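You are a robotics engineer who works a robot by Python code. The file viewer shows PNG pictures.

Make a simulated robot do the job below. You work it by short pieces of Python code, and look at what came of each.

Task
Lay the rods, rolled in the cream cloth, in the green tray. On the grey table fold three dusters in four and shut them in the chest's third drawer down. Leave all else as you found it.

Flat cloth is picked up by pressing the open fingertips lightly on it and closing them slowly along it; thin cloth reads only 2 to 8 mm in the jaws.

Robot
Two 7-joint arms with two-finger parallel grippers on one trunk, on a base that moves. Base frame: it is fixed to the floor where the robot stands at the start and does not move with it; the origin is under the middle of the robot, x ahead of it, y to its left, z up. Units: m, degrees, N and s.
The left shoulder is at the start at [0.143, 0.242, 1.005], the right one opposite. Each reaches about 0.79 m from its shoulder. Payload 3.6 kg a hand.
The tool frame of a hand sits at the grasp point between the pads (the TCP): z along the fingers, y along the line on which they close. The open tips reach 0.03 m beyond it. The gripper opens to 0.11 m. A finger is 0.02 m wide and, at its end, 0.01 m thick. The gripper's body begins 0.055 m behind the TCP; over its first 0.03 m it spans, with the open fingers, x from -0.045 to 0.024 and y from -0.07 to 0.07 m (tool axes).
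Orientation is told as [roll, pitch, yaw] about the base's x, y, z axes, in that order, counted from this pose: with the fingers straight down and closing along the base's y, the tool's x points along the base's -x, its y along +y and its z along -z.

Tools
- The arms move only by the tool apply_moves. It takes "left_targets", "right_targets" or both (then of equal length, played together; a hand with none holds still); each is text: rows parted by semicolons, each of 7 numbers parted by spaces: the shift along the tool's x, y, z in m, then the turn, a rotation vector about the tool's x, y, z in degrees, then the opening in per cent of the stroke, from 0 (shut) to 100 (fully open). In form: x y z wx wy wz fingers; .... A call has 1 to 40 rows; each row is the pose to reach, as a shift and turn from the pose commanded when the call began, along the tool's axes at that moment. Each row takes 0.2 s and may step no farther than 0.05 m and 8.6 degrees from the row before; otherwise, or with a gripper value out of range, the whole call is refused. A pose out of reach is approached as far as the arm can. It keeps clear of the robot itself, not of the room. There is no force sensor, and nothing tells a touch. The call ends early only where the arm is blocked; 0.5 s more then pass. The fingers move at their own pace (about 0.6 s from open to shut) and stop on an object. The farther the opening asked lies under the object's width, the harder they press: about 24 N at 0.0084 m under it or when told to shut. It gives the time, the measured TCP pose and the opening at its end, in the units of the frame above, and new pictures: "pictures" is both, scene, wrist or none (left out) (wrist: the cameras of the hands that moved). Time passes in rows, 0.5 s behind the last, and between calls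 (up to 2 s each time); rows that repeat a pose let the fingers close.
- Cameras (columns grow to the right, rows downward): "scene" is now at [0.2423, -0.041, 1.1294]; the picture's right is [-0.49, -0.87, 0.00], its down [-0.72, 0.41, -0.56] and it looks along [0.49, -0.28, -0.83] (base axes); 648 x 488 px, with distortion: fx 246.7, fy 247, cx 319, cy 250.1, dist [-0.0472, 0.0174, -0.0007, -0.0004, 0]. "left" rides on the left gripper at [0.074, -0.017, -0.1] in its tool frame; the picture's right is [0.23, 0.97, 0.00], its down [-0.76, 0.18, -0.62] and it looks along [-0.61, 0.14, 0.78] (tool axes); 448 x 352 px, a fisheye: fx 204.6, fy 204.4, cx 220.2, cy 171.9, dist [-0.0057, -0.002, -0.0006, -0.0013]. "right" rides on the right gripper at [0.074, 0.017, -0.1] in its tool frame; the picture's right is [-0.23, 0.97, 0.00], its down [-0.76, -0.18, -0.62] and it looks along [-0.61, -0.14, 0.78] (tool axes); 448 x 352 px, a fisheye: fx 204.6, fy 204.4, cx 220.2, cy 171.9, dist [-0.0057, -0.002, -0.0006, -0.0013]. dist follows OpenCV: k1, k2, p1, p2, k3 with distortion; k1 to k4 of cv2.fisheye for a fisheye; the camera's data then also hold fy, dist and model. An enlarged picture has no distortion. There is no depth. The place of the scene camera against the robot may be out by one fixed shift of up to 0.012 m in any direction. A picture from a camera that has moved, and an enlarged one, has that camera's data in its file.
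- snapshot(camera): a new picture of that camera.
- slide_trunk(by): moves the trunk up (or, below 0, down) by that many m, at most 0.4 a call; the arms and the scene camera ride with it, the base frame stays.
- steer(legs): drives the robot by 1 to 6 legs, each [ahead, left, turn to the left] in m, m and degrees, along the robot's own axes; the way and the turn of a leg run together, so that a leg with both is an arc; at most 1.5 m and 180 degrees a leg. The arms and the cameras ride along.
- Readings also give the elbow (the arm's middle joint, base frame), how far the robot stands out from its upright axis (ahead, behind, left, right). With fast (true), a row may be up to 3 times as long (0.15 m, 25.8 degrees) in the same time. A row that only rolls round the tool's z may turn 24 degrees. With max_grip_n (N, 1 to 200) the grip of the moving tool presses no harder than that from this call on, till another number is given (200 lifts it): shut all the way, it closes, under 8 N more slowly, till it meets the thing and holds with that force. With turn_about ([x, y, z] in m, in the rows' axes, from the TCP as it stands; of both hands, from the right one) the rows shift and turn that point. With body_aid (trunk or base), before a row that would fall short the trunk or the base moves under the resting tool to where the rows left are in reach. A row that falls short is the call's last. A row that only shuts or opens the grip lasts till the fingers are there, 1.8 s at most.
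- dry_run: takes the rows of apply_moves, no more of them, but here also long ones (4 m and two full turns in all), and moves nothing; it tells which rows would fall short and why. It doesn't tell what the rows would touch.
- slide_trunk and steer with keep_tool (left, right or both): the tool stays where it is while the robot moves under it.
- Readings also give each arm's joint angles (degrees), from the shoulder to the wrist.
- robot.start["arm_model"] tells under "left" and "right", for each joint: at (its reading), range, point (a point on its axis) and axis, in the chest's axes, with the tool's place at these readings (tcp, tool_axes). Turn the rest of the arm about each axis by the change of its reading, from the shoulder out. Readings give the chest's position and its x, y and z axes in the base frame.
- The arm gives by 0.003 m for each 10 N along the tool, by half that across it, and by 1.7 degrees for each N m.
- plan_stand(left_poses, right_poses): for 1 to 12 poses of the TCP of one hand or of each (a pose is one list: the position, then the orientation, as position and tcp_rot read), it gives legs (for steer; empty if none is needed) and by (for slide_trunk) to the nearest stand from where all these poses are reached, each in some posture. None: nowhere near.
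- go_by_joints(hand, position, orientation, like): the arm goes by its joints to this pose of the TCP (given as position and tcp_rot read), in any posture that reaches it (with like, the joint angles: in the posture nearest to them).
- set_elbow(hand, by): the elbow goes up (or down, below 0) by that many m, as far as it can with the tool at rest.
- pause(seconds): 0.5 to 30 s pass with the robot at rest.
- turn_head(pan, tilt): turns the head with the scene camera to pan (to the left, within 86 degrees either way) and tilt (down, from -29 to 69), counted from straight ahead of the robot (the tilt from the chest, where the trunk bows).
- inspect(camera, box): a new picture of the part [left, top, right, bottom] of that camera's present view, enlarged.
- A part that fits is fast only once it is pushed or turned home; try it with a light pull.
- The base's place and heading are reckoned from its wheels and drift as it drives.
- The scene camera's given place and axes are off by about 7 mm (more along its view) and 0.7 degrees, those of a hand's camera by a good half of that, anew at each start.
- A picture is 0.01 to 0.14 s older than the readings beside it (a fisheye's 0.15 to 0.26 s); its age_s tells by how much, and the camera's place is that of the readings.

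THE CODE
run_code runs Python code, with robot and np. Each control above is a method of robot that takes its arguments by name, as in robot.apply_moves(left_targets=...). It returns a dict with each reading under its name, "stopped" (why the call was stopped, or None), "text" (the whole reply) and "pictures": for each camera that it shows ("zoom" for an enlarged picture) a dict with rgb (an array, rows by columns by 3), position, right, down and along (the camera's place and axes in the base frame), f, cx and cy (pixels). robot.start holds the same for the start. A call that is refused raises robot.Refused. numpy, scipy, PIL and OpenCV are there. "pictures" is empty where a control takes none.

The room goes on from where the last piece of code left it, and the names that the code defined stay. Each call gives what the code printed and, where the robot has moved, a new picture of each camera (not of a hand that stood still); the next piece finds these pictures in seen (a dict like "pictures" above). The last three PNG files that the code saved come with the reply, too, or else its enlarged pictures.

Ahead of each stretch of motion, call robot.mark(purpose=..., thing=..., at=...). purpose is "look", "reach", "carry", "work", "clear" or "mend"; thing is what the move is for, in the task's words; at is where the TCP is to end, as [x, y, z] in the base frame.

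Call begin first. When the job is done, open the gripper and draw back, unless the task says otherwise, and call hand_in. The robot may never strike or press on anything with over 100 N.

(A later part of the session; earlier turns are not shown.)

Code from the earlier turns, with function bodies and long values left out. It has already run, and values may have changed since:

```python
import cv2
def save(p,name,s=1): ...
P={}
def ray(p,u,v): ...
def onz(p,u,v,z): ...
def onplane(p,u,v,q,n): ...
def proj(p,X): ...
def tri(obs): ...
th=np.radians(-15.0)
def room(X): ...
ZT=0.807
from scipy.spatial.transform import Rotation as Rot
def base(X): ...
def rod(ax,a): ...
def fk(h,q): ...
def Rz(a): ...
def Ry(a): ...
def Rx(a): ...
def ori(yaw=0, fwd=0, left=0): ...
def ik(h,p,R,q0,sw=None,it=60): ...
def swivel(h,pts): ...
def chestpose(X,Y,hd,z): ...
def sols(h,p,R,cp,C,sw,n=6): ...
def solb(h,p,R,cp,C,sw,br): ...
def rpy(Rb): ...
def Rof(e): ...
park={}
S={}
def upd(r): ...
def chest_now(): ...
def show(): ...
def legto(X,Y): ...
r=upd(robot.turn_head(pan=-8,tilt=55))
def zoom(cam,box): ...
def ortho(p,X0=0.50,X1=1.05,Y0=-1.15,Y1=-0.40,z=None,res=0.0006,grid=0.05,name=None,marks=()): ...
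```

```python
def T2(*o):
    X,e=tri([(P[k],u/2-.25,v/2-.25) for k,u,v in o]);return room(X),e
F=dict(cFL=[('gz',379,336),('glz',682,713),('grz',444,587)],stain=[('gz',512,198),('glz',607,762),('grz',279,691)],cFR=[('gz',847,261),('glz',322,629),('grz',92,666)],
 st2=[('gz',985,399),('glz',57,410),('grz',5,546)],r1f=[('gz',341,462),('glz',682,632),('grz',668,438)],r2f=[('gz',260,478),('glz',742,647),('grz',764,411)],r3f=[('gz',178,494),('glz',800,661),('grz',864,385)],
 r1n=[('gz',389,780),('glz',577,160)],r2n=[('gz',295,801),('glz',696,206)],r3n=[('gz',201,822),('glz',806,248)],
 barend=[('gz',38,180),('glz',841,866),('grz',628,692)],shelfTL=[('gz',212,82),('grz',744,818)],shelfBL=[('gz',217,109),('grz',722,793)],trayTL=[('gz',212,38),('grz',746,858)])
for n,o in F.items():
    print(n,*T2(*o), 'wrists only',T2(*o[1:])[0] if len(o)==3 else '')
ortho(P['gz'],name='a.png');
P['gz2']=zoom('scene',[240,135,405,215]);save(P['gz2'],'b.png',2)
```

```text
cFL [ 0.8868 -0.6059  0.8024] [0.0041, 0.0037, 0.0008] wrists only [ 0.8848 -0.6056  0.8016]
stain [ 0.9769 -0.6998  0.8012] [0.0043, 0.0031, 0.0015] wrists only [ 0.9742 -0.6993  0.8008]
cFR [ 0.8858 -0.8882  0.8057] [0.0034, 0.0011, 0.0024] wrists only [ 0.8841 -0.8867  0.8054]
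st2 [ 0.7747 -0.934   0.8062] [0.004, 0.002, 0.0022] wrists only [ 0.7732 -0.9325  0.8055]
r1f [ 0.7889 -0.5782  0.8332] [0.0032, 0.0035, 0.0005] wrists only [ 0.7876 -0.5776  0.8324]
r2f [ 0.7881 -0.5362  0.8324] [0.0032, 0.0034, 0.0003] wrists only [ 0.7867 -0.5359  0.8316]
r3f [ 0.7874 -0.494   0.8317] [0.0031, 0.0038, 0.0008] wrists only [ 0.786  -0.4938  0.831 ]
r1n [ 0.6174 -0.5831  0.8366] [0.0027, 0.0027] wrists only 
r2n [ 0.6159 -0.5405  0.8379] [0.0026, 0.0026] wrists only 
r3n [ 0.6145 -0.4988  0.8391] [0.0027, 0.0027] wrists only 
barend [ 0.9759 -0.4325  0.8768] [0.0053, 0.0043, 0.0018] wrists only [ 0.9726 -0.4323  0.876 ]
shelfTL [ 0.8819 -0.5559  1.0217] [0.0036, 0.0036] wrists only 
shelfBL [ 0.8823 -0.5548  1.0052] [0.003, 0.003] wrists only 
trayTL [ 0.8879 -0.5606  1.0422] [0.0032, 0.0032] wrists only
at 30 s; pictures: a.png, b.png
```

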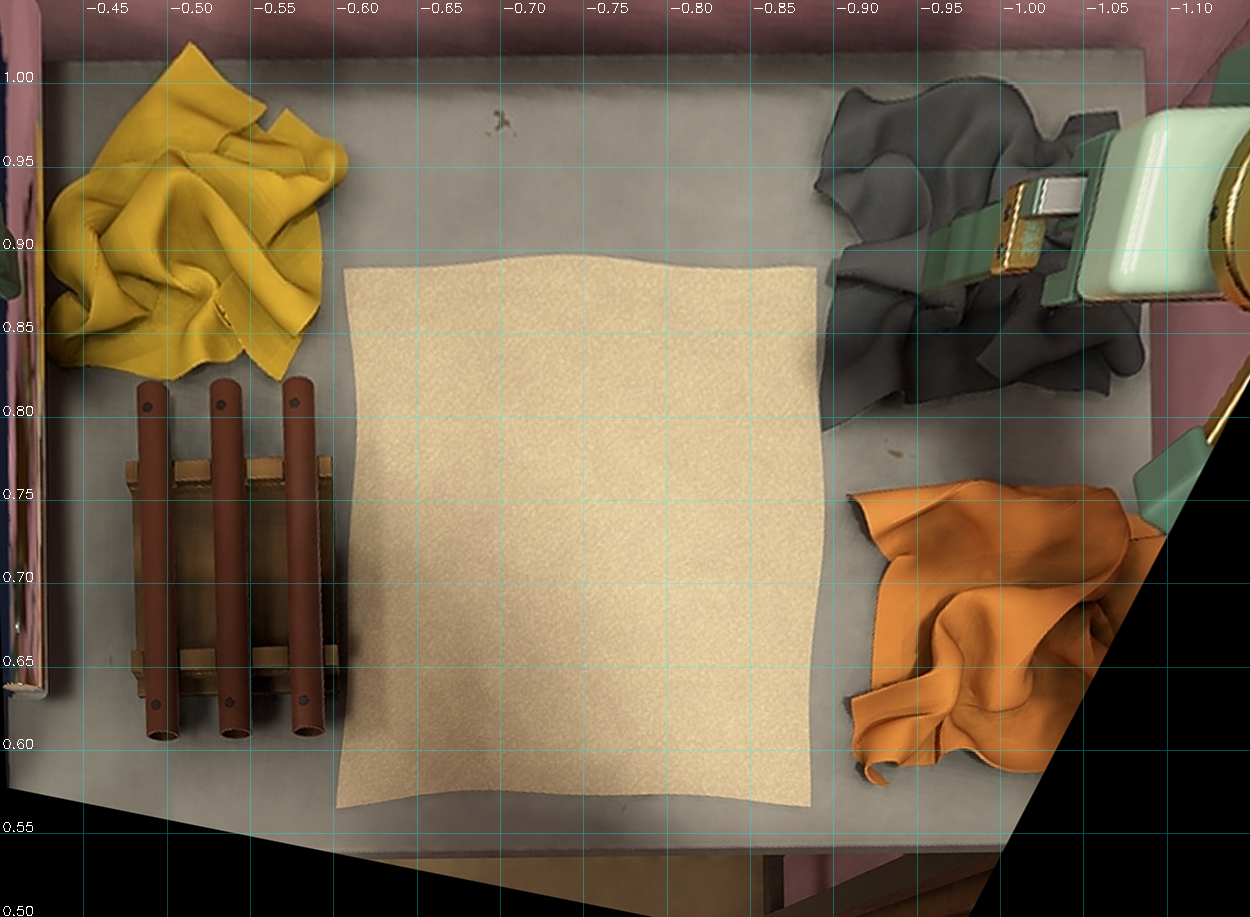

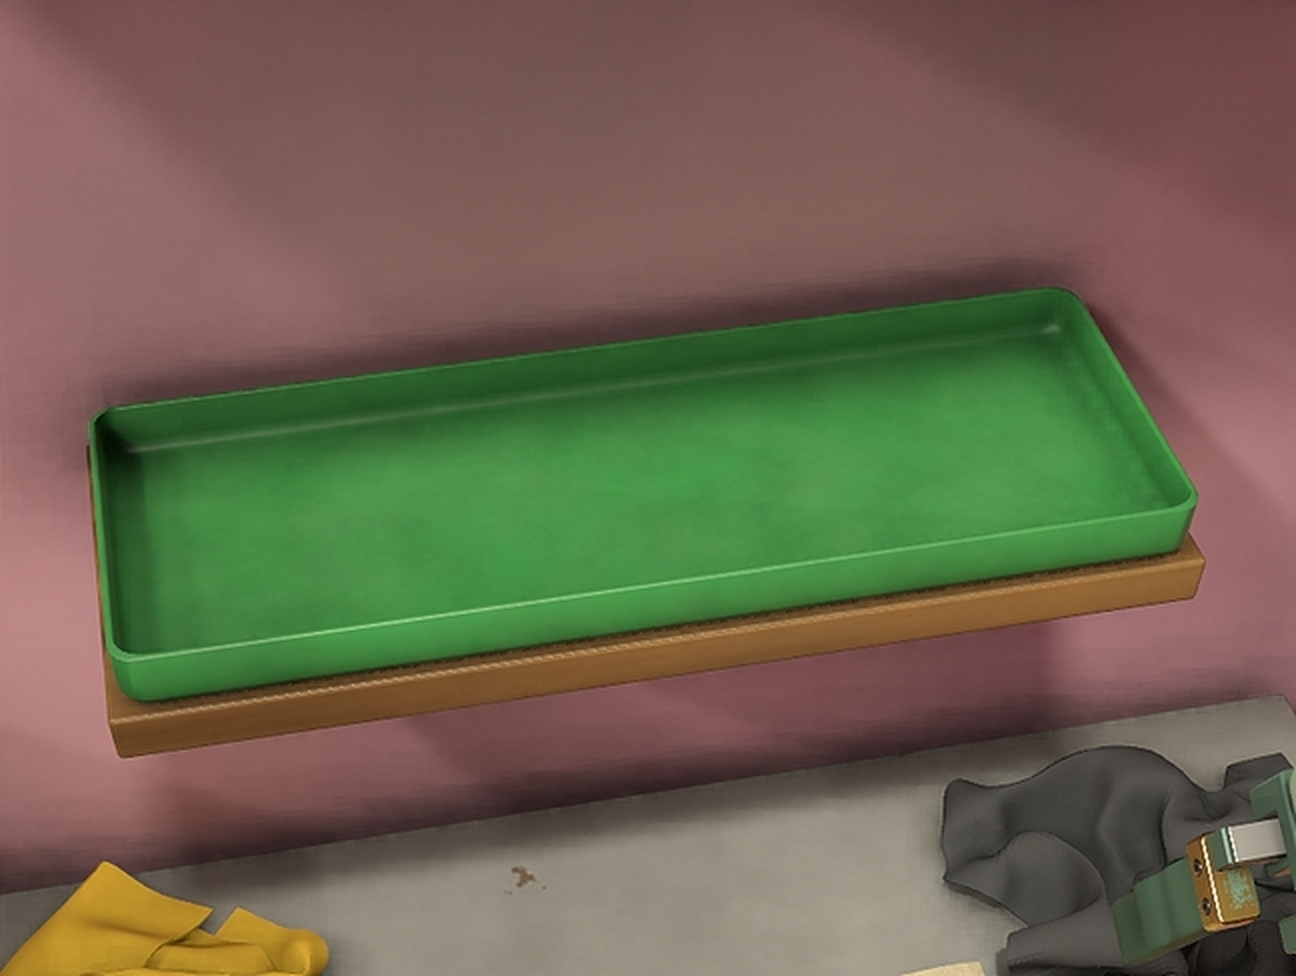

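```python
from scipy.spatial.transform import Slerp
ZT=0.804
RB=Rz(np.degrees(th))
CMD={}
def meas(h): return room(S[h+'_position']),RB.T@Rof(S[h+'_tcp_rot'])
def sync(*hs):
    for h in hs or('left','right'):
        p,R=meas(h);CMD[h]=[p,R,CMD[h][2] if h in CMD else 0.11]
sync()
def W(p=None,R=None,g=None,v=0.035,n=None): return dict(p=p,R=R,g=g,v=v,n=n)
def expand(plans):
    hs=list(plans);cur={h:list(CMD[h]) for h in hs};out={h:[] for h in hs}
    for k in range(max(len(plans[h]) for h in hs)):
        tg={};n=1
        for h in hs:
            w=plans[h][k] if k<len(plans[h]) and plans[h][k] else W()
            p=cur[h][0] if w['p'] is None else np.array(w['p'],float);R=cur[h][1] if w['R'] is None else w['R'];g=cur[h][2] if w['g'] is None else w['g']
            tg[h]=[p,R,g];a=np.degrees(Rot.from_matrix(cur[h][1].T@R).magnitude());d=np.linalg.norm(p-cur[h][0])
            n=max(n,int(np.ceil(max(d/(0.048 if w['n'] else w['v']),a/8.2)-1e-6)),w['n'] or 1)
        for h in hs:
            rv=Rot.from_matrix(cur[h][1].T@tg[h][1]).as_rotvec();gl=cur[h][2]
            for i in range(1,n+1):
                s=i/n;g=cur[h][2]+s*(tg[h][2]-cur[h][2])
                if i==n or (abs(g-gl)>=0.0035 and abs(tg[h][2]-g)>=0.0035): gl=g
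                out[h].append([cur[h][0]+s*(tg[h][0]-cur[h][0]),cur[h][1]@Rot.from_rotvec(s*rv).as_matrix(),gl])
            cur[h]=tg[h]
    return out
def rowtext(h,rows):
    p0,R0_,_=CMD[h]
    return '; '.join(' '.join('%.5f'%x for x in np.r_[R0_.T@(p-p0),np.degrees(Rot.from_matrix(R0_.T@R).as_rotvec()),np.clip(g/0.11*100,0,100)]) for p,R,g in rows)
def predict(out):
    cp,C=chest_now()
    for h,rows in out.items():
        q=np.array(S[h+'_joint angles']);E=[];Q=[];bad=[]
        for i,(p,R,g) in enumerate(rows):
            q,ok=ik(h,C.T@(base(p)-cp),C.T@RB@R,q,None,30);Q.append(q)
            if not ok: bad.append(i)
            E.append(room(C@fk(h,q)[2][3]+cp))
        E=np.array(E);Q=np.array(Q)
        print(' pred',h,len(rows),'rows bad',bad,'elbow',E.min(0).round(2),E.max(0).round(2),'q',Q.min(0).round().tolist(),Q.max(0).round().tolist())
def move(left=None,right=None,dry=False,quiet=False,**kw):
    plans={h:w for h,w in(('left',left),('right',right)) if w}
    out=expand(plans);N=len(next(iter(out.values())))
    if dry:
        predict(out);print(' ',robot.dry_run(**{h+'_targets':rowtext(h,out[h][:40] if N<=40 else out[h][1::2]) for h in out})['text']);return
    for a in range(0,N,40):
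        r=upd(robot.apply_moves(**{h+'_targets':rowtext(h,out[h][a:a+40]) for h in out},**kw))
        for h in out: CMD[h]=list(out[h][a:a+40][-1])
        err={h:(meas(h)[0]-CMD[h][0]) for h in out}
        if r['stopped'] or max(np.linalg.norm(e) for e in err.values())>0.012:
            print('STOP',r['text']);sync(*out);show();raise RuntimeError('stopped')
    if not quiet:
        for h in out:
            print(h,'at',meas(h)[0],'err mm',(err[h]*1000).round(1),'rot',np.degrees(Rot.from_matrix(meas(h)[1]@CMD[h][1].T).as_rotvec()).round(1),'gap',S[h+'_finger_gap'],'elb',room(S[h+'_elbow']).round(2),'q',np.round(S[h+'_joint angles']).astype(int).tolist(),'chest z',S['chest position'][2])
    return r
def mark(purpose,thing,at): robot.mark(purpose=purpose,thing=thing,at=[float(x) for x in base(at)])
def tcp(tip,R): return np.array(tip,float)-0.03*R[:,2]
Rrod=ori(1.4,0,5)
mark('reach','rods',tcp([0.70,-0.581,0.819],Rrod))
move(left=[W([0.70,-0.52,1.05],ori(1,10,3),0.07),W([0.70,-0.587,1.0],Rrod,0.032)],dry=True)
move(left=[W([0.70,-0.52,1.05],ori(1,10,3),0.07),W([0.70,-0.587,1.0],Rrod,0.032)])
upd(robot.slide_trunk(by=-0.10));show();sync()
```

```text
pred left 6 rows bad [] elbow [ 0.57 -0.32  1.22] [ 0.63 -0.18  1.26] q [70.0, 17.0, -90.0, 94.0, 89.0, -111.0, 117.0] [74.0, 47.0, -86.0, 126.0, 103.0, -107.0, 122.0]
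  every row is in reach
left at [ 0.7003 -0.5859  0.9987] err mm [ 0.3  1.1 -1.3] rot [0.3 0.3 0.1] gap 0.0319 elb [ 0.63 -0.33  1.22] q [71, 17, -91, 94, 103, -109, 118] chest z 1.3421
t 34.4 stop the arm was blocked; the commanded pose is now the measured one base [ 0.2967 -0.6154] -3.2 chest [ 0.3272 -0.6104  1.2494] out [0.486, 0.309, 0.372, 0.513]
  left [ 0.7002 -0.5817  0.9015] z [-0.    0.09 -1.  ] y [-0.03  1.    0.09] gap 0.0319 elb [ 0.662 -0.329  1.172] q [82.0, 17.0, -103.0, 98.0, 104.0, -96.0, 118.0] sw 95
  right [ 0.7328 -0.9162  0.9219] z [ 0.5   0.01 -0.86] y [-0.03  1.    0.  ] gap 0.1099 elb [ 0.392 -1.06   1.015] q [16.0, 41.0, -21.0, 120.0, 60.0, -99.0, 60.0] sw 48
at 34 s; pictures: scene, right, left
```

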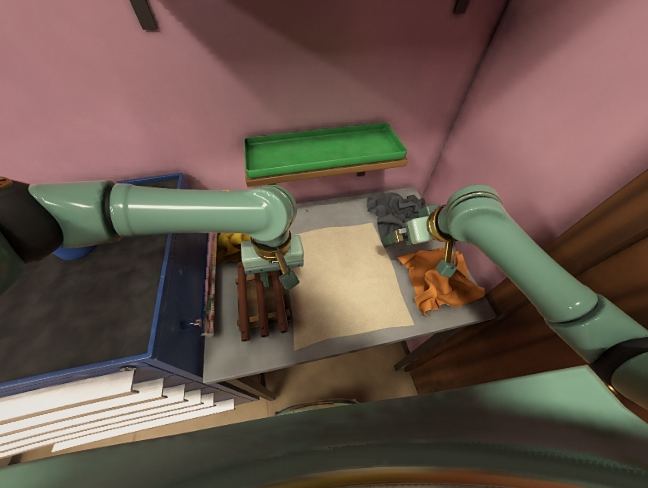

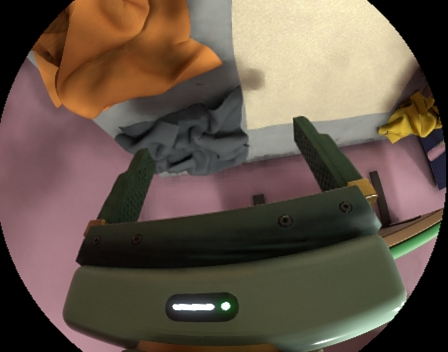

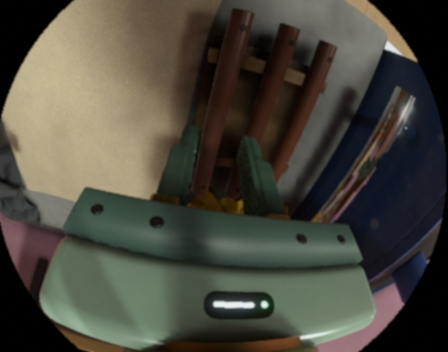

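```python
mark('mend','right elbow off the door',meas('right')[0])
r=upd(robot.set_elbow(hand='right',by=-0.045));show();sync()
p=P['f']
for (u,v) in [(330,283),(345,290),(365,298)]: print(room(onz(p,u,v,0)))
P['h']=robot.snapshot(camera='scene')['pictures']['scene']
P['hl']=robot.snapshot(camera='left')['pictures']['left']
ortho(P['hl'],0.56,0.85,-0.68,-0.42,z=0.83,res=0.0003,grid=0.01,name='a.png');
save(P['f'],'b.png',2)
```

```text
t 35.5 stop None base [ 0.2967 -0.6153] -3.2 chest [ 0.3286 -0.6159  1.2504] out [0.487, 0.309, 0.368, 0.444]
  left [ 0.7015 -0.5857  0.9019] z [-0.    0.09 -1.  ] y [-0.02  1.    0.09] gap 0.0319 elb [ 0.662 -0.329  1.172] q [82.0, 17.0, -103.0, 98.0, 104.0, -96.0, 118.0] sw 95
  right [ 0.7337 -0.9208  0.9201] z [ 0.5   0.02 -0.87] y [-0.03  1.    0.  ] gap 0.1099 elb [ 0.384 -0.994  0.97 ] q [11.0, 26.0, -8.0, 120.0, 57.0, -108.0, 50.0] sw 29
[ 0.4807 -1.1493 -0.    ]
[ 0.3555 -1.1374  0.    ]
[ 0.2007 -1.133   0.    ]
at 36 s; pictures: scene, right, left, a.png, b.png
```

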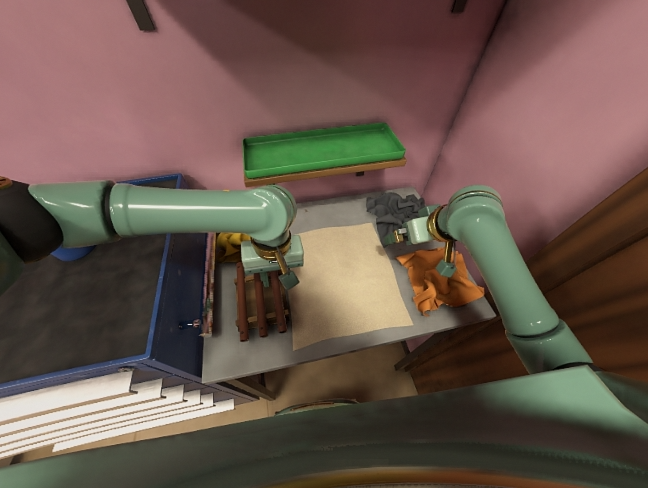

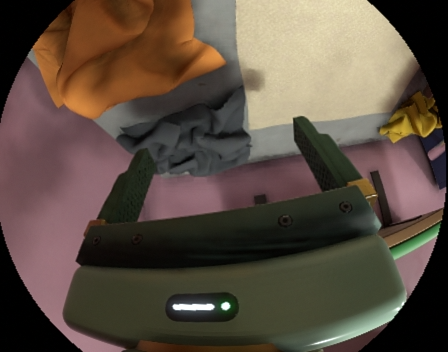

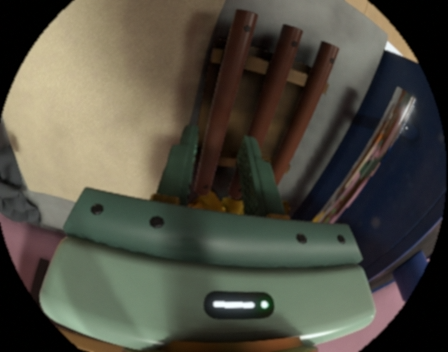

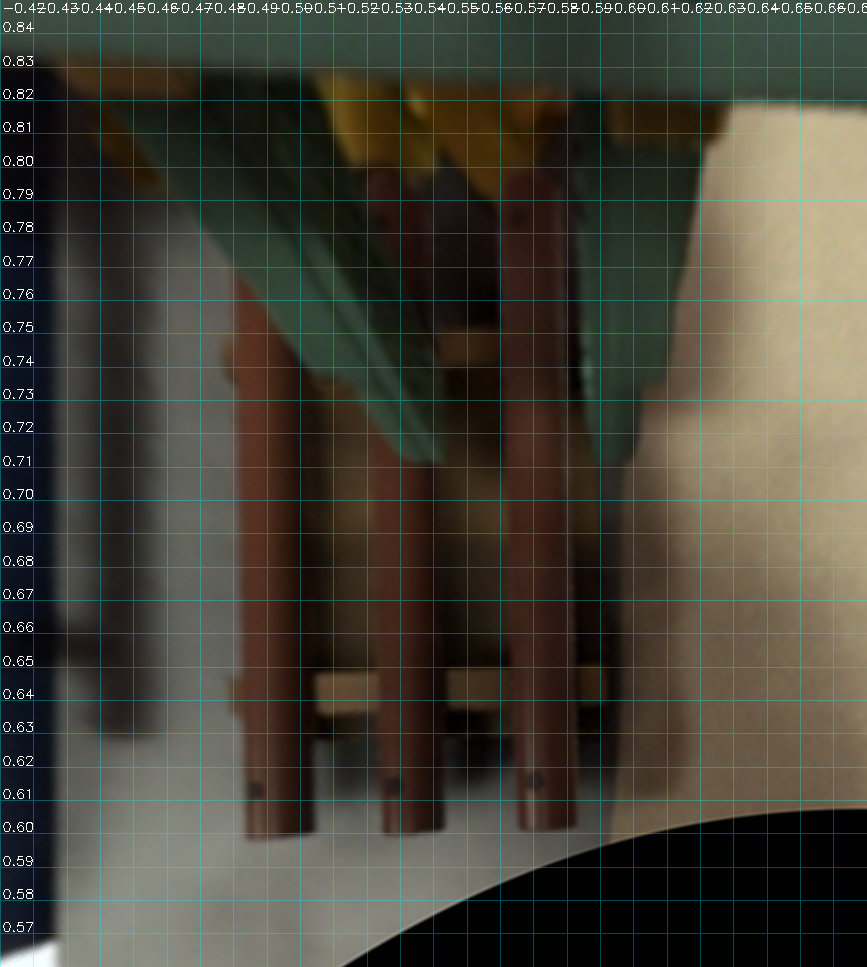

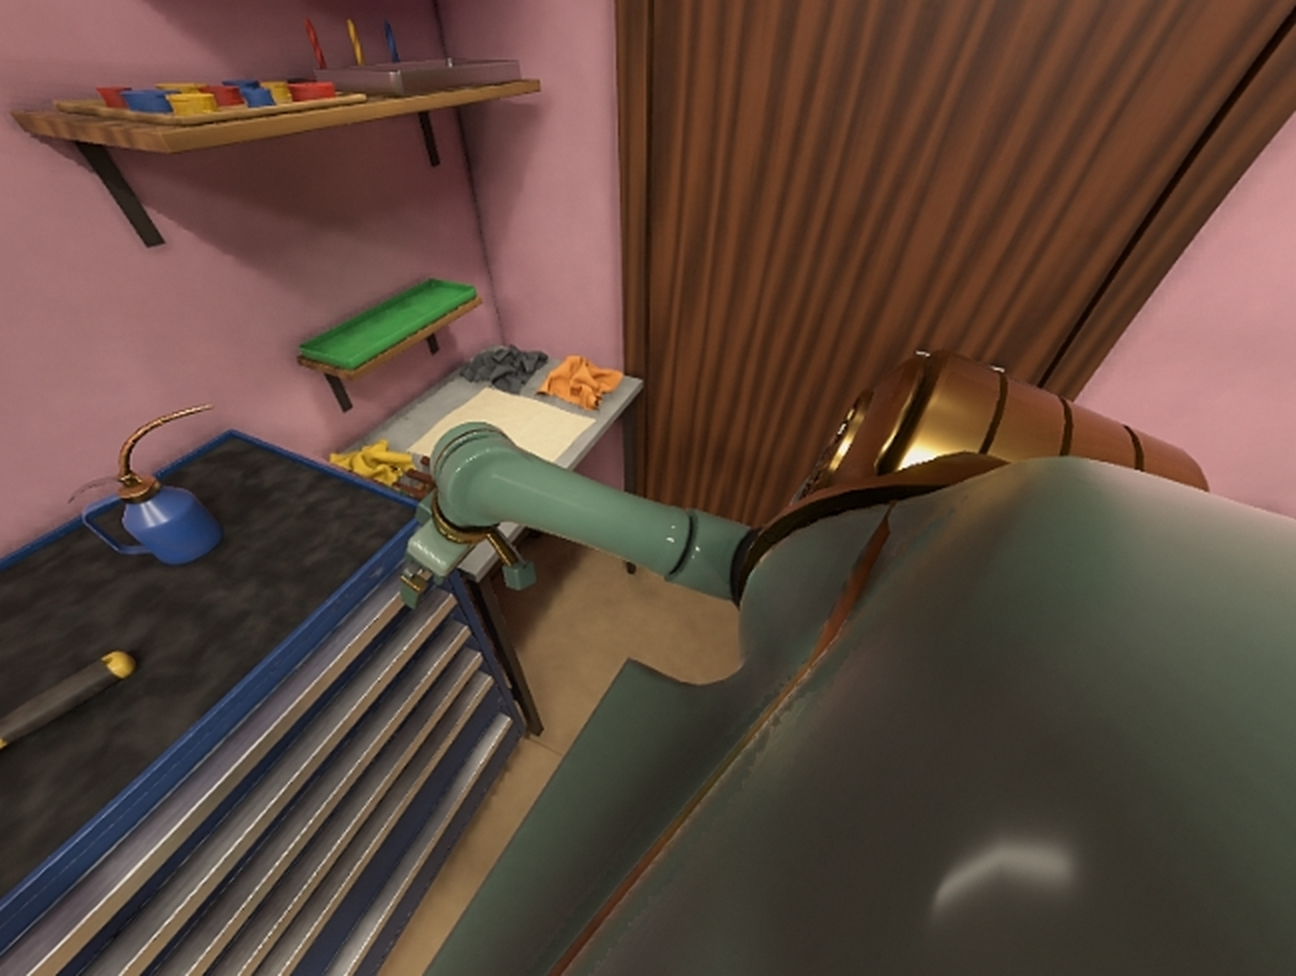

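```python
P['hz']=zoom('scene',[220,185,430,360]);ortho(P['hz'],name='a.png')
P['hlz']=zoom('left',[150,0,350,220]);save(P['hlz'],'b.png',2)
P['hrz']=zoom('right',[200,0,448,180]);save(P['hrz'],'c.png',2)
print(meas('left'))
```

```text
(array([ 0.7015, -0.5857,  0.9019]), array([[-0.9997, -0.0242, -0.0039],
       [-0.0244,  0.9957,  0.0888],
       [ 0.0017,  0.0889, -0.996 ]]))
at 36 s; pictures: a.png, b.png, c.png
```

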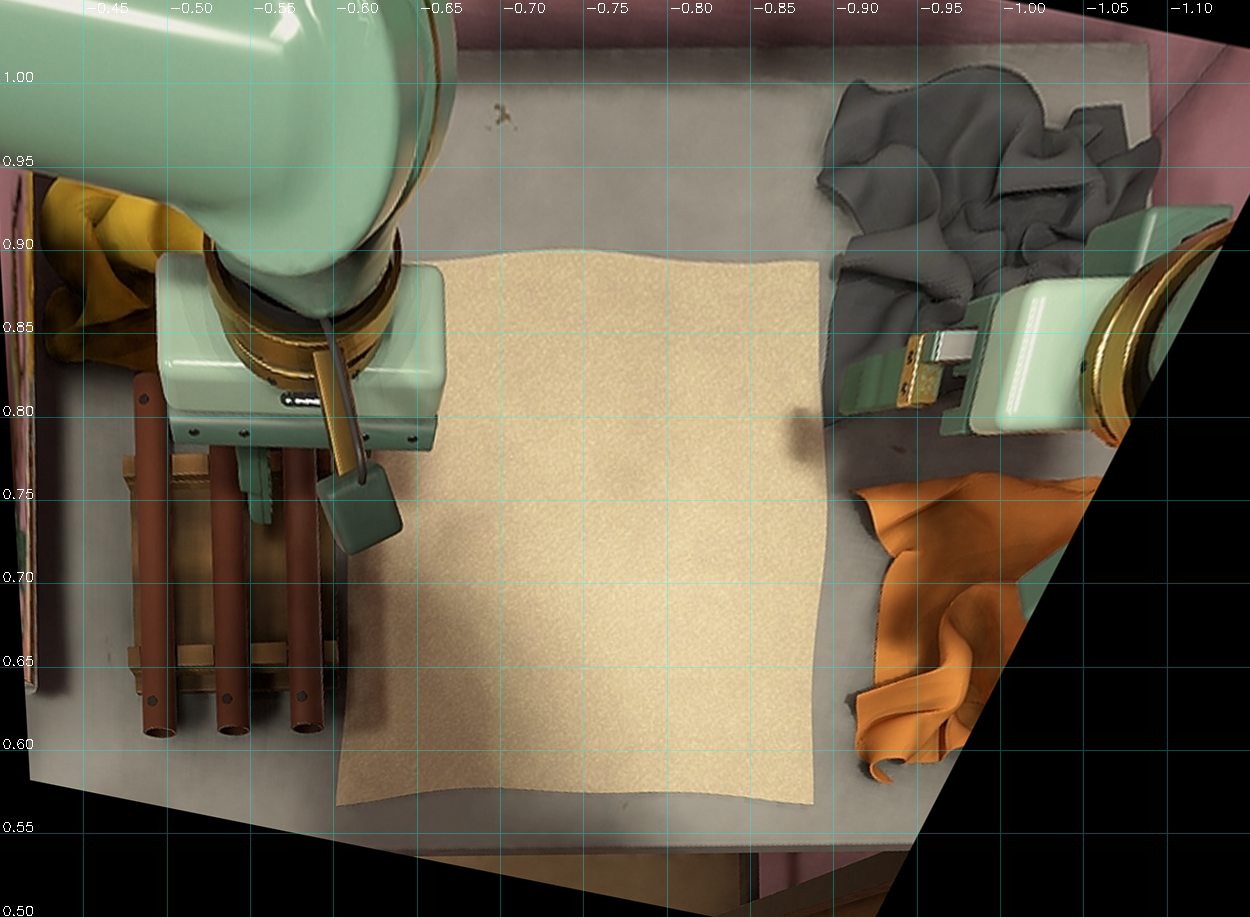

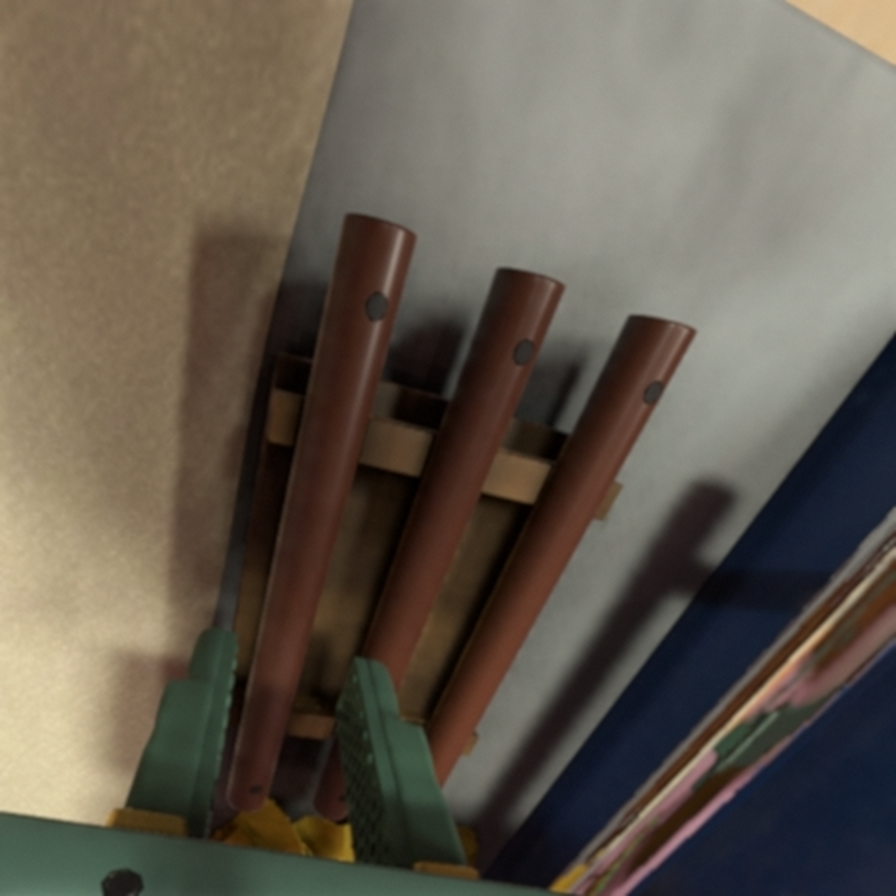

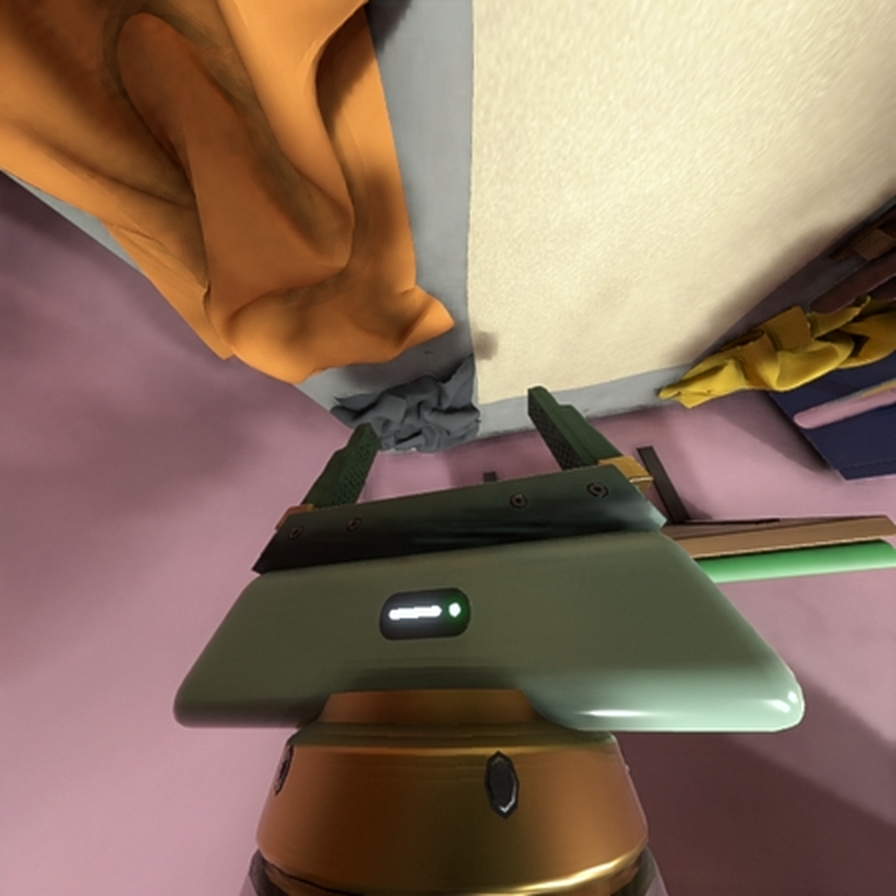

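```python
P['hz2']=zoom('scene',[230,250,310,345]);save(P['hz2'],'a.png',2)
save(P['hl'],'b.png',3)
P['hr']=robot.snapshot(camera='right')['pictures']['right'];save(P['hr'],'c.png',3)
HP={h:(np.array(S[h+'_position']),Rof(S[h+'_tcp_rot'])) for h in('left','right')}
t,R=HP['left']
print(proj(P['hlz'],[t+R@np.array([0.01,s*0.016,0.03]) for s in(-1,1)])*2)
t,R=HP['right']
print(proj(P['hr'],[t+R@np.array([0.01,s*0.055,0.03]) for s in(-1,1)])*3)
```

```text
[[244.386  635.2372]
 [356.9834 659.0375]]
[[440.0042 438.3904]
 [869.7428 348.3521]]
at 36 s; pictures: a.png, b.png, c.png
```

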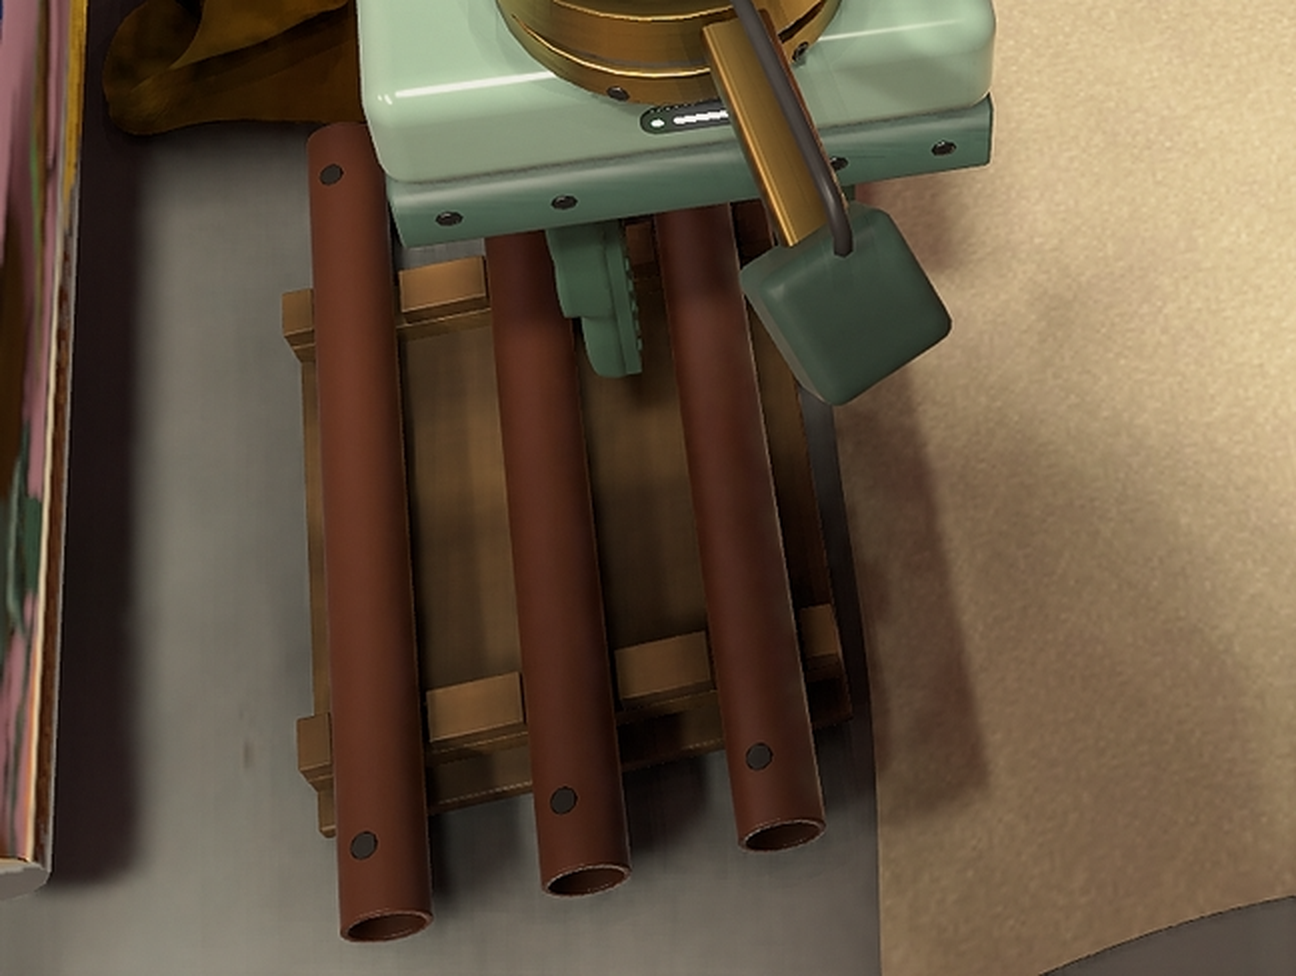

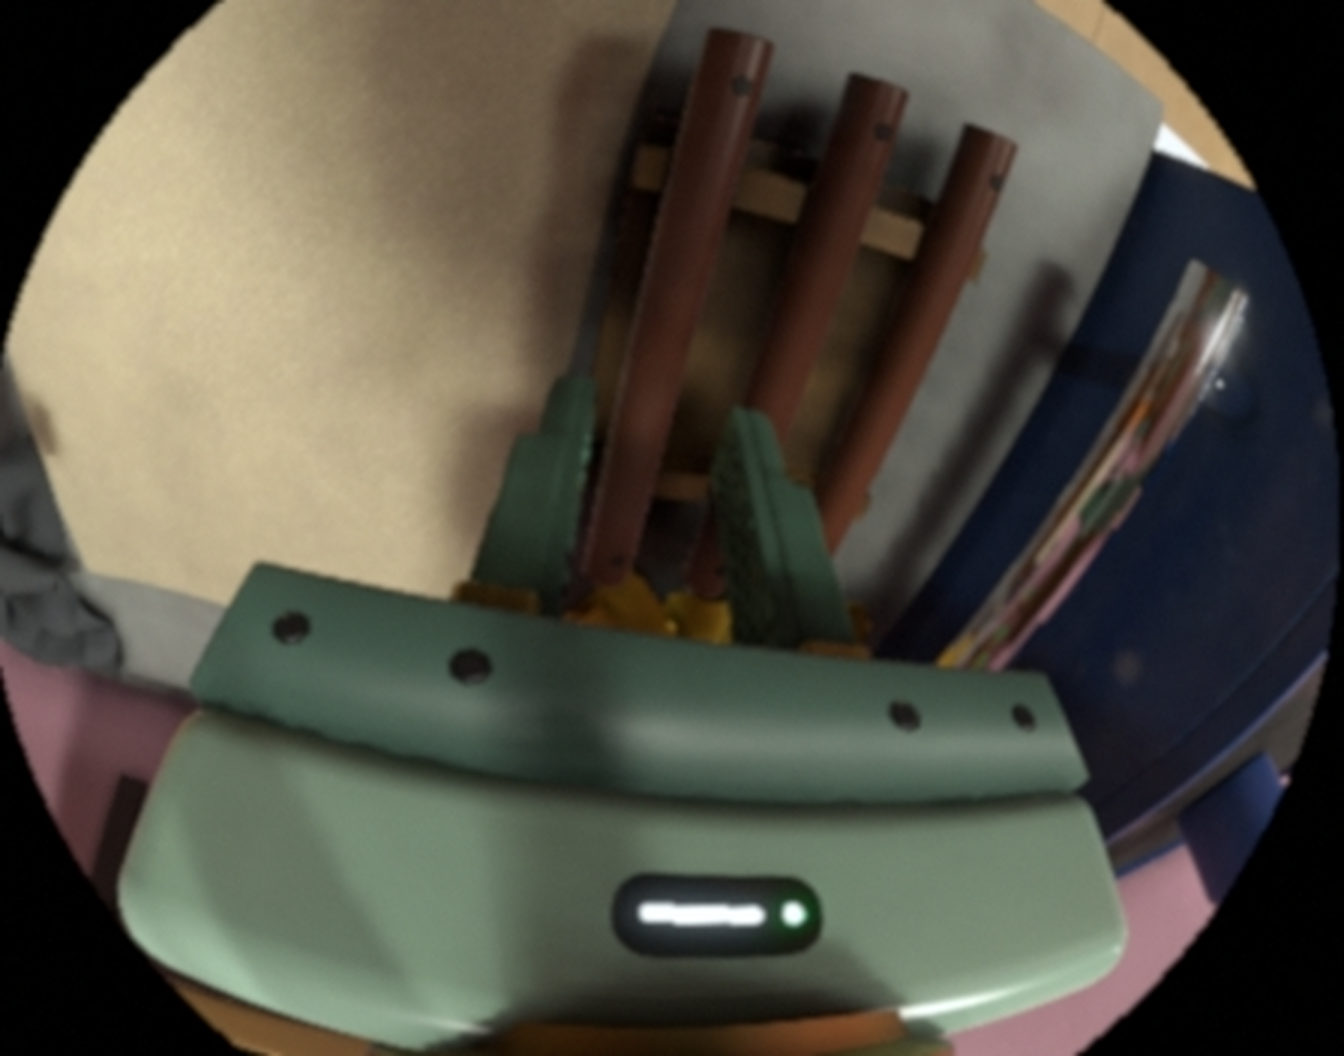

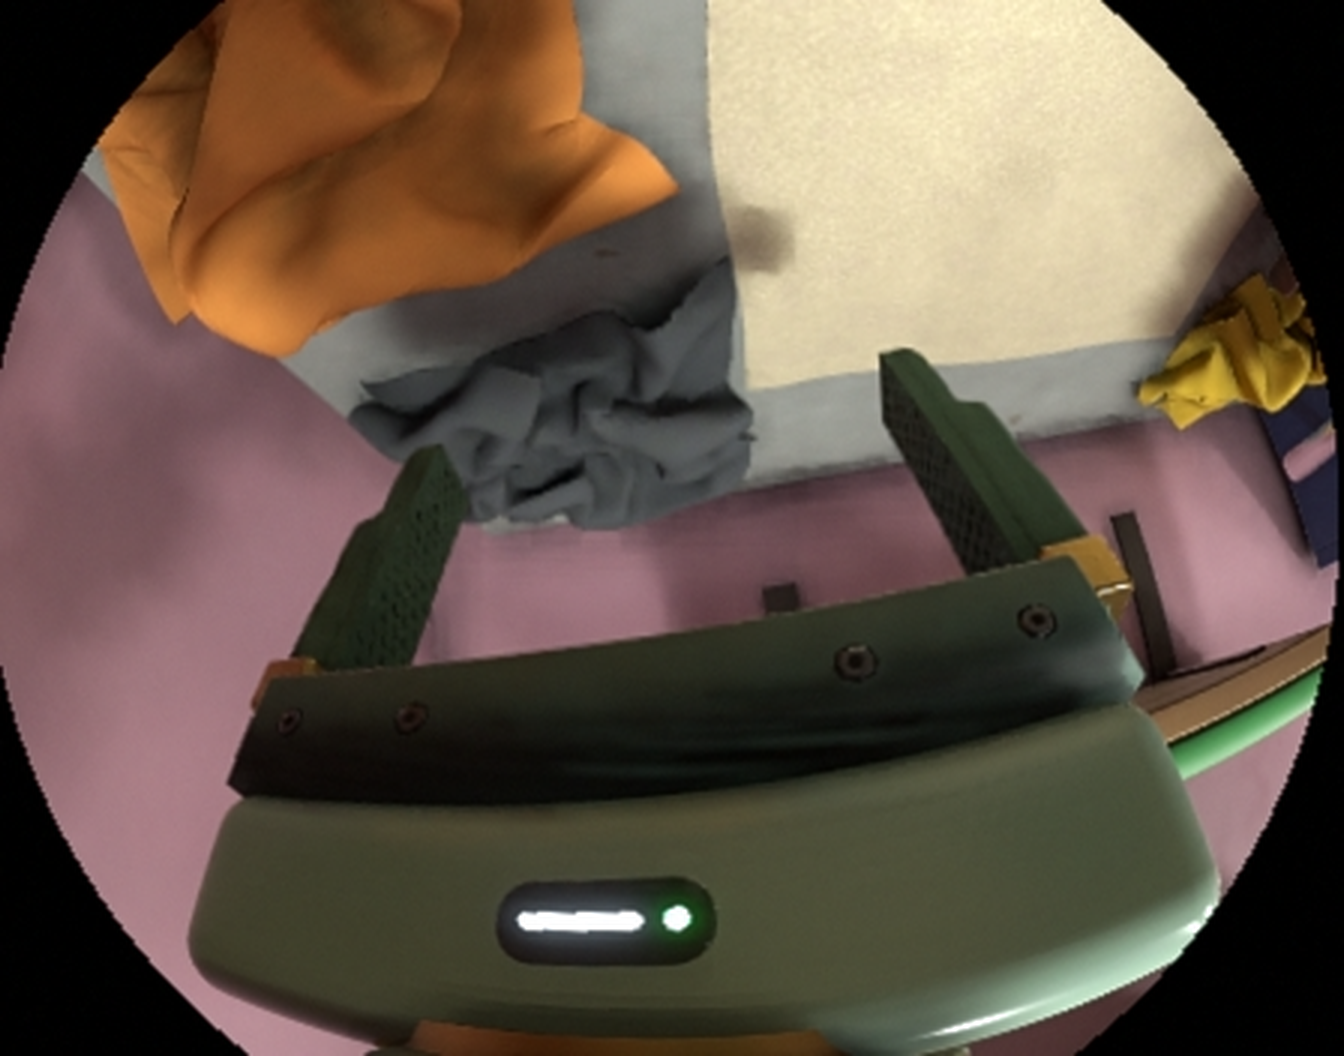

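```python
from scipy.optimize import least_squares
def o2w(u,v,z): return base([1.05-v*0.0006,-0.40-u*0.0006,z])
camof=dict(gz='scene',glz='left',grz='right',hl='left',hlz='left',hr='right',hz2='scene',hz='scene')
OB=[]
def add(k,s,d):
    for n,(u,v) in d.items(): OB.append((k,n,(u+.5)/s-.5,(v+.5)/s-.5))
for n,o in F.items():
    for k,u,v in o: add(k,2,{n:(u,v)})
add('hl',3,{'L-2':(291,627),'L-1':(470,665),'L+1':(904,716),'L+2':(1023,717),'Lled':(793,914),'cFR':(84,570)})
add('hlz',2,{'r1n':(377,306),'r2n':(523,352),'r3n':(653,392),'r1f':(256,790),'r2f':(341,798),'L-t':(235,631),'L+t':(355,657)})
add('hr',3,{'R-2':(289,720),'R-1':(410,717),'R+1':(856,662),'R+2':(1037,620),'R-t':(443,446),'R+t':(880,353),'Rled':(677,918),'cFR':(748,390),'st2':(604,254),'stain':(1015,421)})
add('hz2',2,{'L+2':(449,218),'L+1':(564,202),'L-1':(838,162),'L-2':(944,148),'L+t':(641,373),'Lled':(657,124),'r3f':(330,174),'r1n':(759,757),'r2n':(563,800),'r3n':(364,845)})
for n,(u,v) in dict(stain=(502,116),cFR=(819,262),st2=(899,449)).items():
    OB.append(('hz',n,*proj(P['hz'],o2w(u,v,0.804))[0]))
names=list(F)
def corr(p,x):
    M=np.array([p['right'],p['down'],p['along']]).T;M2=M@Rot.from_rotvec(x[3:]).as_matrix();q=dict(p)
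    q['position']=np.array(p['position'])+M@x[:3];q['right'],q['down'],q['along']=M2.T;return q
def unpack(x): return dict(scene=x[:6],left=x[6:12],right=x[12:18]),x[18:27],x[27:].reshape(-1,3)
def res(x):
    cam,g,pts=unpack(x);r=[]
    for k,n,u,v in OB:
        if n[0] in 'LR':
            h='left' if n[0]=='L' else 'right';t,R=HP[h]
            if n[1:]=='led': l=g[6:9]
            else:
                s=1 if n[1]=='+' else -1
                l=[g[4],s*(0.016 if h=='left' else 0.055),g[5]] if n[2]=='t' else [g[0],s*g[1 if n[2]=='1' else 2],g[3]]
            X=t+R@np.array(l)
        else: X=pts[names.index(n)]
        q=corr(P[k],cam[camof[k]]);o,d=ray(q,u,v);w=X-o;dist=np.linalg.norm(w)
        e=w-d*(w@d);r+=list(e/(0.0003+0.0015*dist))
    for c,(a,b) in dict(scene=(0.008,0.7),left=(0.003,0.4),right=(0.003,0.4)).items():
        r+=list(cam[c][:3]/a)+list(np.degrees(cam[c][3:])/b)
    r+=[(g[4]-0.01)/0.001,(g[5]-0.03)/0.001]
    z=[pts[names.index(n)][2] for n in('cFL','cFR','stain','st2')];r+=[(z[0]-z[1])/5e-4,(z[2]-z[3])/5e-4,(z[0]-z[2]-0.001)/1e-3]
    z=np.array([pts[names.index(n)][2] for n in('r1f','r2f','r3f','r1n','r2n','r3n')]);r+=list((z-z.mean())/7e-4)
    return np.array(r)
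x0=np.r_[np.zeros(18),[0.015,0.03,0.05,-0.06,0.01,0.03,0.024,0.012,-0.09],np.concatenate([base(T2(*F[n])[0]) for n in names])]
sol=least_squares(res,x0,loss='soft_l1',x_scale=0.003)
CAL,g,pts=unpack(sol.x);print(np.sqrt(np.mean(sol.fun**2)),np.abs(sol.fun).max())
for c in CAL: print(c,CAL[c][:3]*1000,np.degrees(CAL[c][3:]))
print(g)
for n,X in zip(names,pts): print(n,room(X))
```

```text
0.41620926047699225 2.330811708186387
scene [-5.1027 10.101   2.5861] [0.2543 0.0533 0.1508]
left [ 0.6467  0.2202 -0.6617] [-0.5406  0.1728  0.4959]
right [-2.0888  0.0311  1.1748] [0.2886 0.4751 0.0934]
[ 0.0219  0.0255  0.0463 -0.0631  0.0097  0.0292  0.0233  0.0065 -0.0875]
cFL [ 0.886  -0.6018  0.8004]
stain [ 0.9763 -0.6962  0.7991]
cFR [ 0.8863 -0.8855  0.8004]
st2 [ 0.776  -0.9332  0.799 ]
r1f [ 0.7875 -0.5737  0.8318]
r2f [ 0.7865 -0.5325  0.8316]
r3f [ 0.7854 -0.49    0.8317]
r1n [ 0.6166 -0.5784  0.8323]
r2n [ 0.6156 -0.5363  0.8322]
r3n [ 0.6144 -0.4943  0.8322]
barend [ 0.9723 -0.4294  0.8781]
shelfTL [ 0.879  -0.5525  1.0196]
shelfBL [ 0.8795 -0.5514  1.0032]
trayTL [ 0.8851 -0.5574  1.0401]
at 36 s; pictures: none, as the robot has not moved
```

```python
ZT=0.800
def snap(cam='scene'): return corr(robot.snapshot(camera=cam)['pictures'][cam],CAL[cam])
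def zoom(cam,box): return corr(robot.inspect(camera=cam,box=[int(b) for b in box])['pictures']['zoom'],CAL[cam])
def zoomat(cam,pts,pad=6,p=None):
    uv=proj(p or snap(cam),[base(x) for x in pts]);W_,H_=(648,488) if cam=='scene' else (448,352)
    return zoom(cam,[max(0,uv[:,0].min()-pad),max(0,uv[:,1].min()-pad),min(W_,uv[:,0].max()+pad),min(H_,uv[:,1].max()+pad)])
def top(X0=0.52,X1=1.03,Y0=-1.11,Y1=-0.41,z=None,name='a.png',res=None,grid=0.05,cam='scene',marks=()):
    z=ZT if z is None else z
    p=zoomat(cam,[[x,y,z] for x in(X0,X1) for y in(Y0,Y1)],2)
    res=res or max((X1-X0)/950,(Y1-Y0)/1250)
    ortho(p,X0,X1,Y0,Y1,z,res,grid,name,marks);print(name,'X=%.3f-v*%.6f Y=%.3f-u*%.6f'%(X1,res,Y1,res));return p
Rrod=ori(1.5,0,4);Rpl=ori(-90,6,0)
g1=tcp([0.701,-0.576,0.8175],Rrod)
mark('reach','rods',g1)
move(left=[W(g1+[0,-0.001,0.025],Rrod,v=0.02),W(g1,v=0.0125),W(g=0.0)])
print(S['left_finger_gap'])
if 0.013<S['left_finger_gap']<0.022:
    p1=tcp([0.805,-0.744,0.8045],Rpl)
    mark('carry','rods',p1)
    move(left=[W(g1+[0,-0.003,0.045],v=0.025),W(p1+[-0.005,0,0.045],Rpl),W(p1+[0,0,0.008],v=0.02)])
top(0.54,0.95,-0.95,-0.45);
```

```text
left at [ 0.7002 -0.579   0.8467] err mm [-0.8 -0.9 -0.7] rot [ 0.2 -0.1 -0.1] gap 0.0186 elb [ 0.65 -0.33  1.14] q [75, 17, -104, 93, 95, -91, 113] chest z 1.2504
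0.0186
left at [ 0.8009 -0.7444  0.8421] err mm [-1.  -0.4 -0.2] rot [-0.  -0.2 -0.1] gap 0.0186 elb [ 0.6  -0.54  1.13] q [70, -24, -91, 24, 89, -82, -11] chest z 1.2504
a.png X=0.950-v*0.000432 Y=-0.450-u*0.000432
at 41 s; pictures: scene, left, a.png
```

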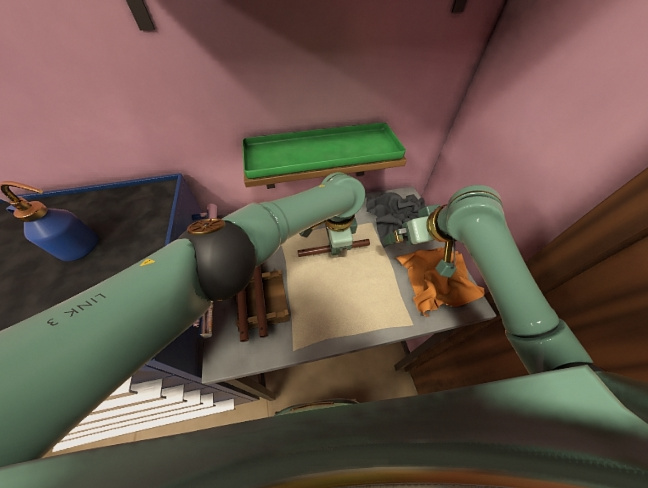

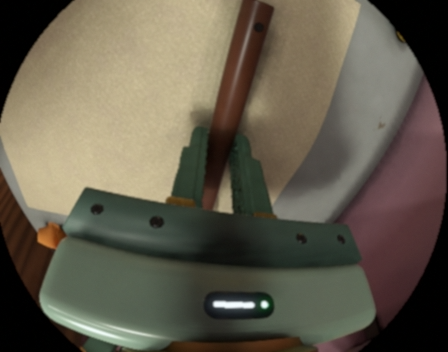

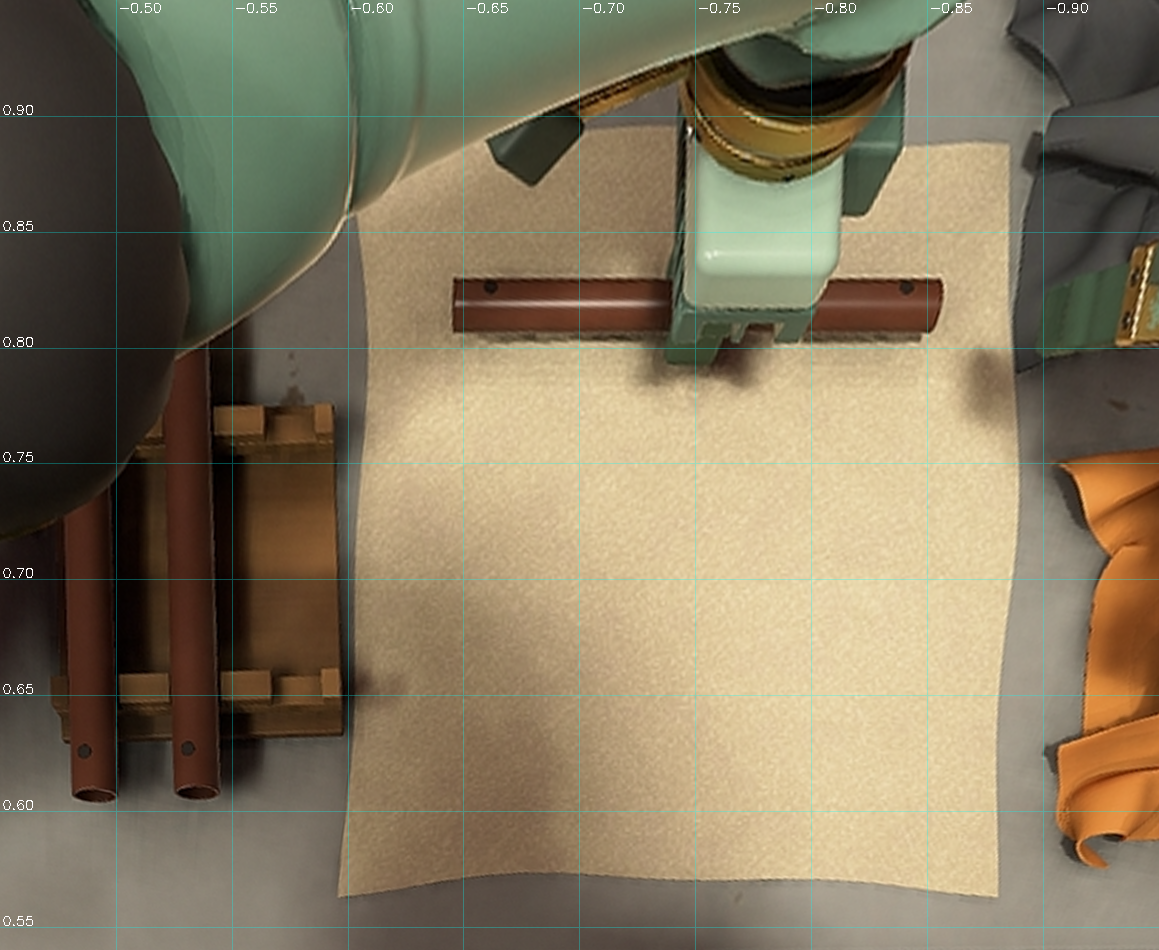

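```python
move(left=[W(p1,n=2)])
mark('reach','rods',tcp([0.701,-0.5346,0.8175],Rrod))
Rrod2=ori(1.5,0,6);g2=tcp([0.7005,-0.5346,0.8175],Rrod2)
move(left=[W(g=0.028),W(p1+[-0.004,0,0.03],v=0.02),W([0.755,-0.64,0.895],ori(-45,3,3),0.033),W(g2+[0,-0.004,0.035],Rrod2)])
top(0.54,0.95,-0.95,-0.45);
pl=snap('left');ortho(pl,0.58,0.82,-0.62,-0.44,z=0.823,res=0.0003,grid=0.01,name='b.png');
```

```text
left at [ 0.8011 -0.7447  0.8423] err mm [-0.7 -0.7  8. ] rot [-0.  -0.2 -0.1] gap 0.0186 elb [ 0.6  -0.54  1.13] q [70, -24, -91, 24, 89, -82, -11] chest z 1.2504
left at [ 0.7012 -0.5418  0.8901] err mm [ 0.7 -0.   7.8] rot [ 0.  -0.4  0.1] gap 0.0333 elb [ 0.65 -0.29  1.16] q [78, 25, -101, 103, 100, -99, 117] chest z 1.2504
a.png X=0.950-v*0.000432 Y=-0.450-u*0.000432
at 45 s; pictures: scene, left, a.png, b.png
```

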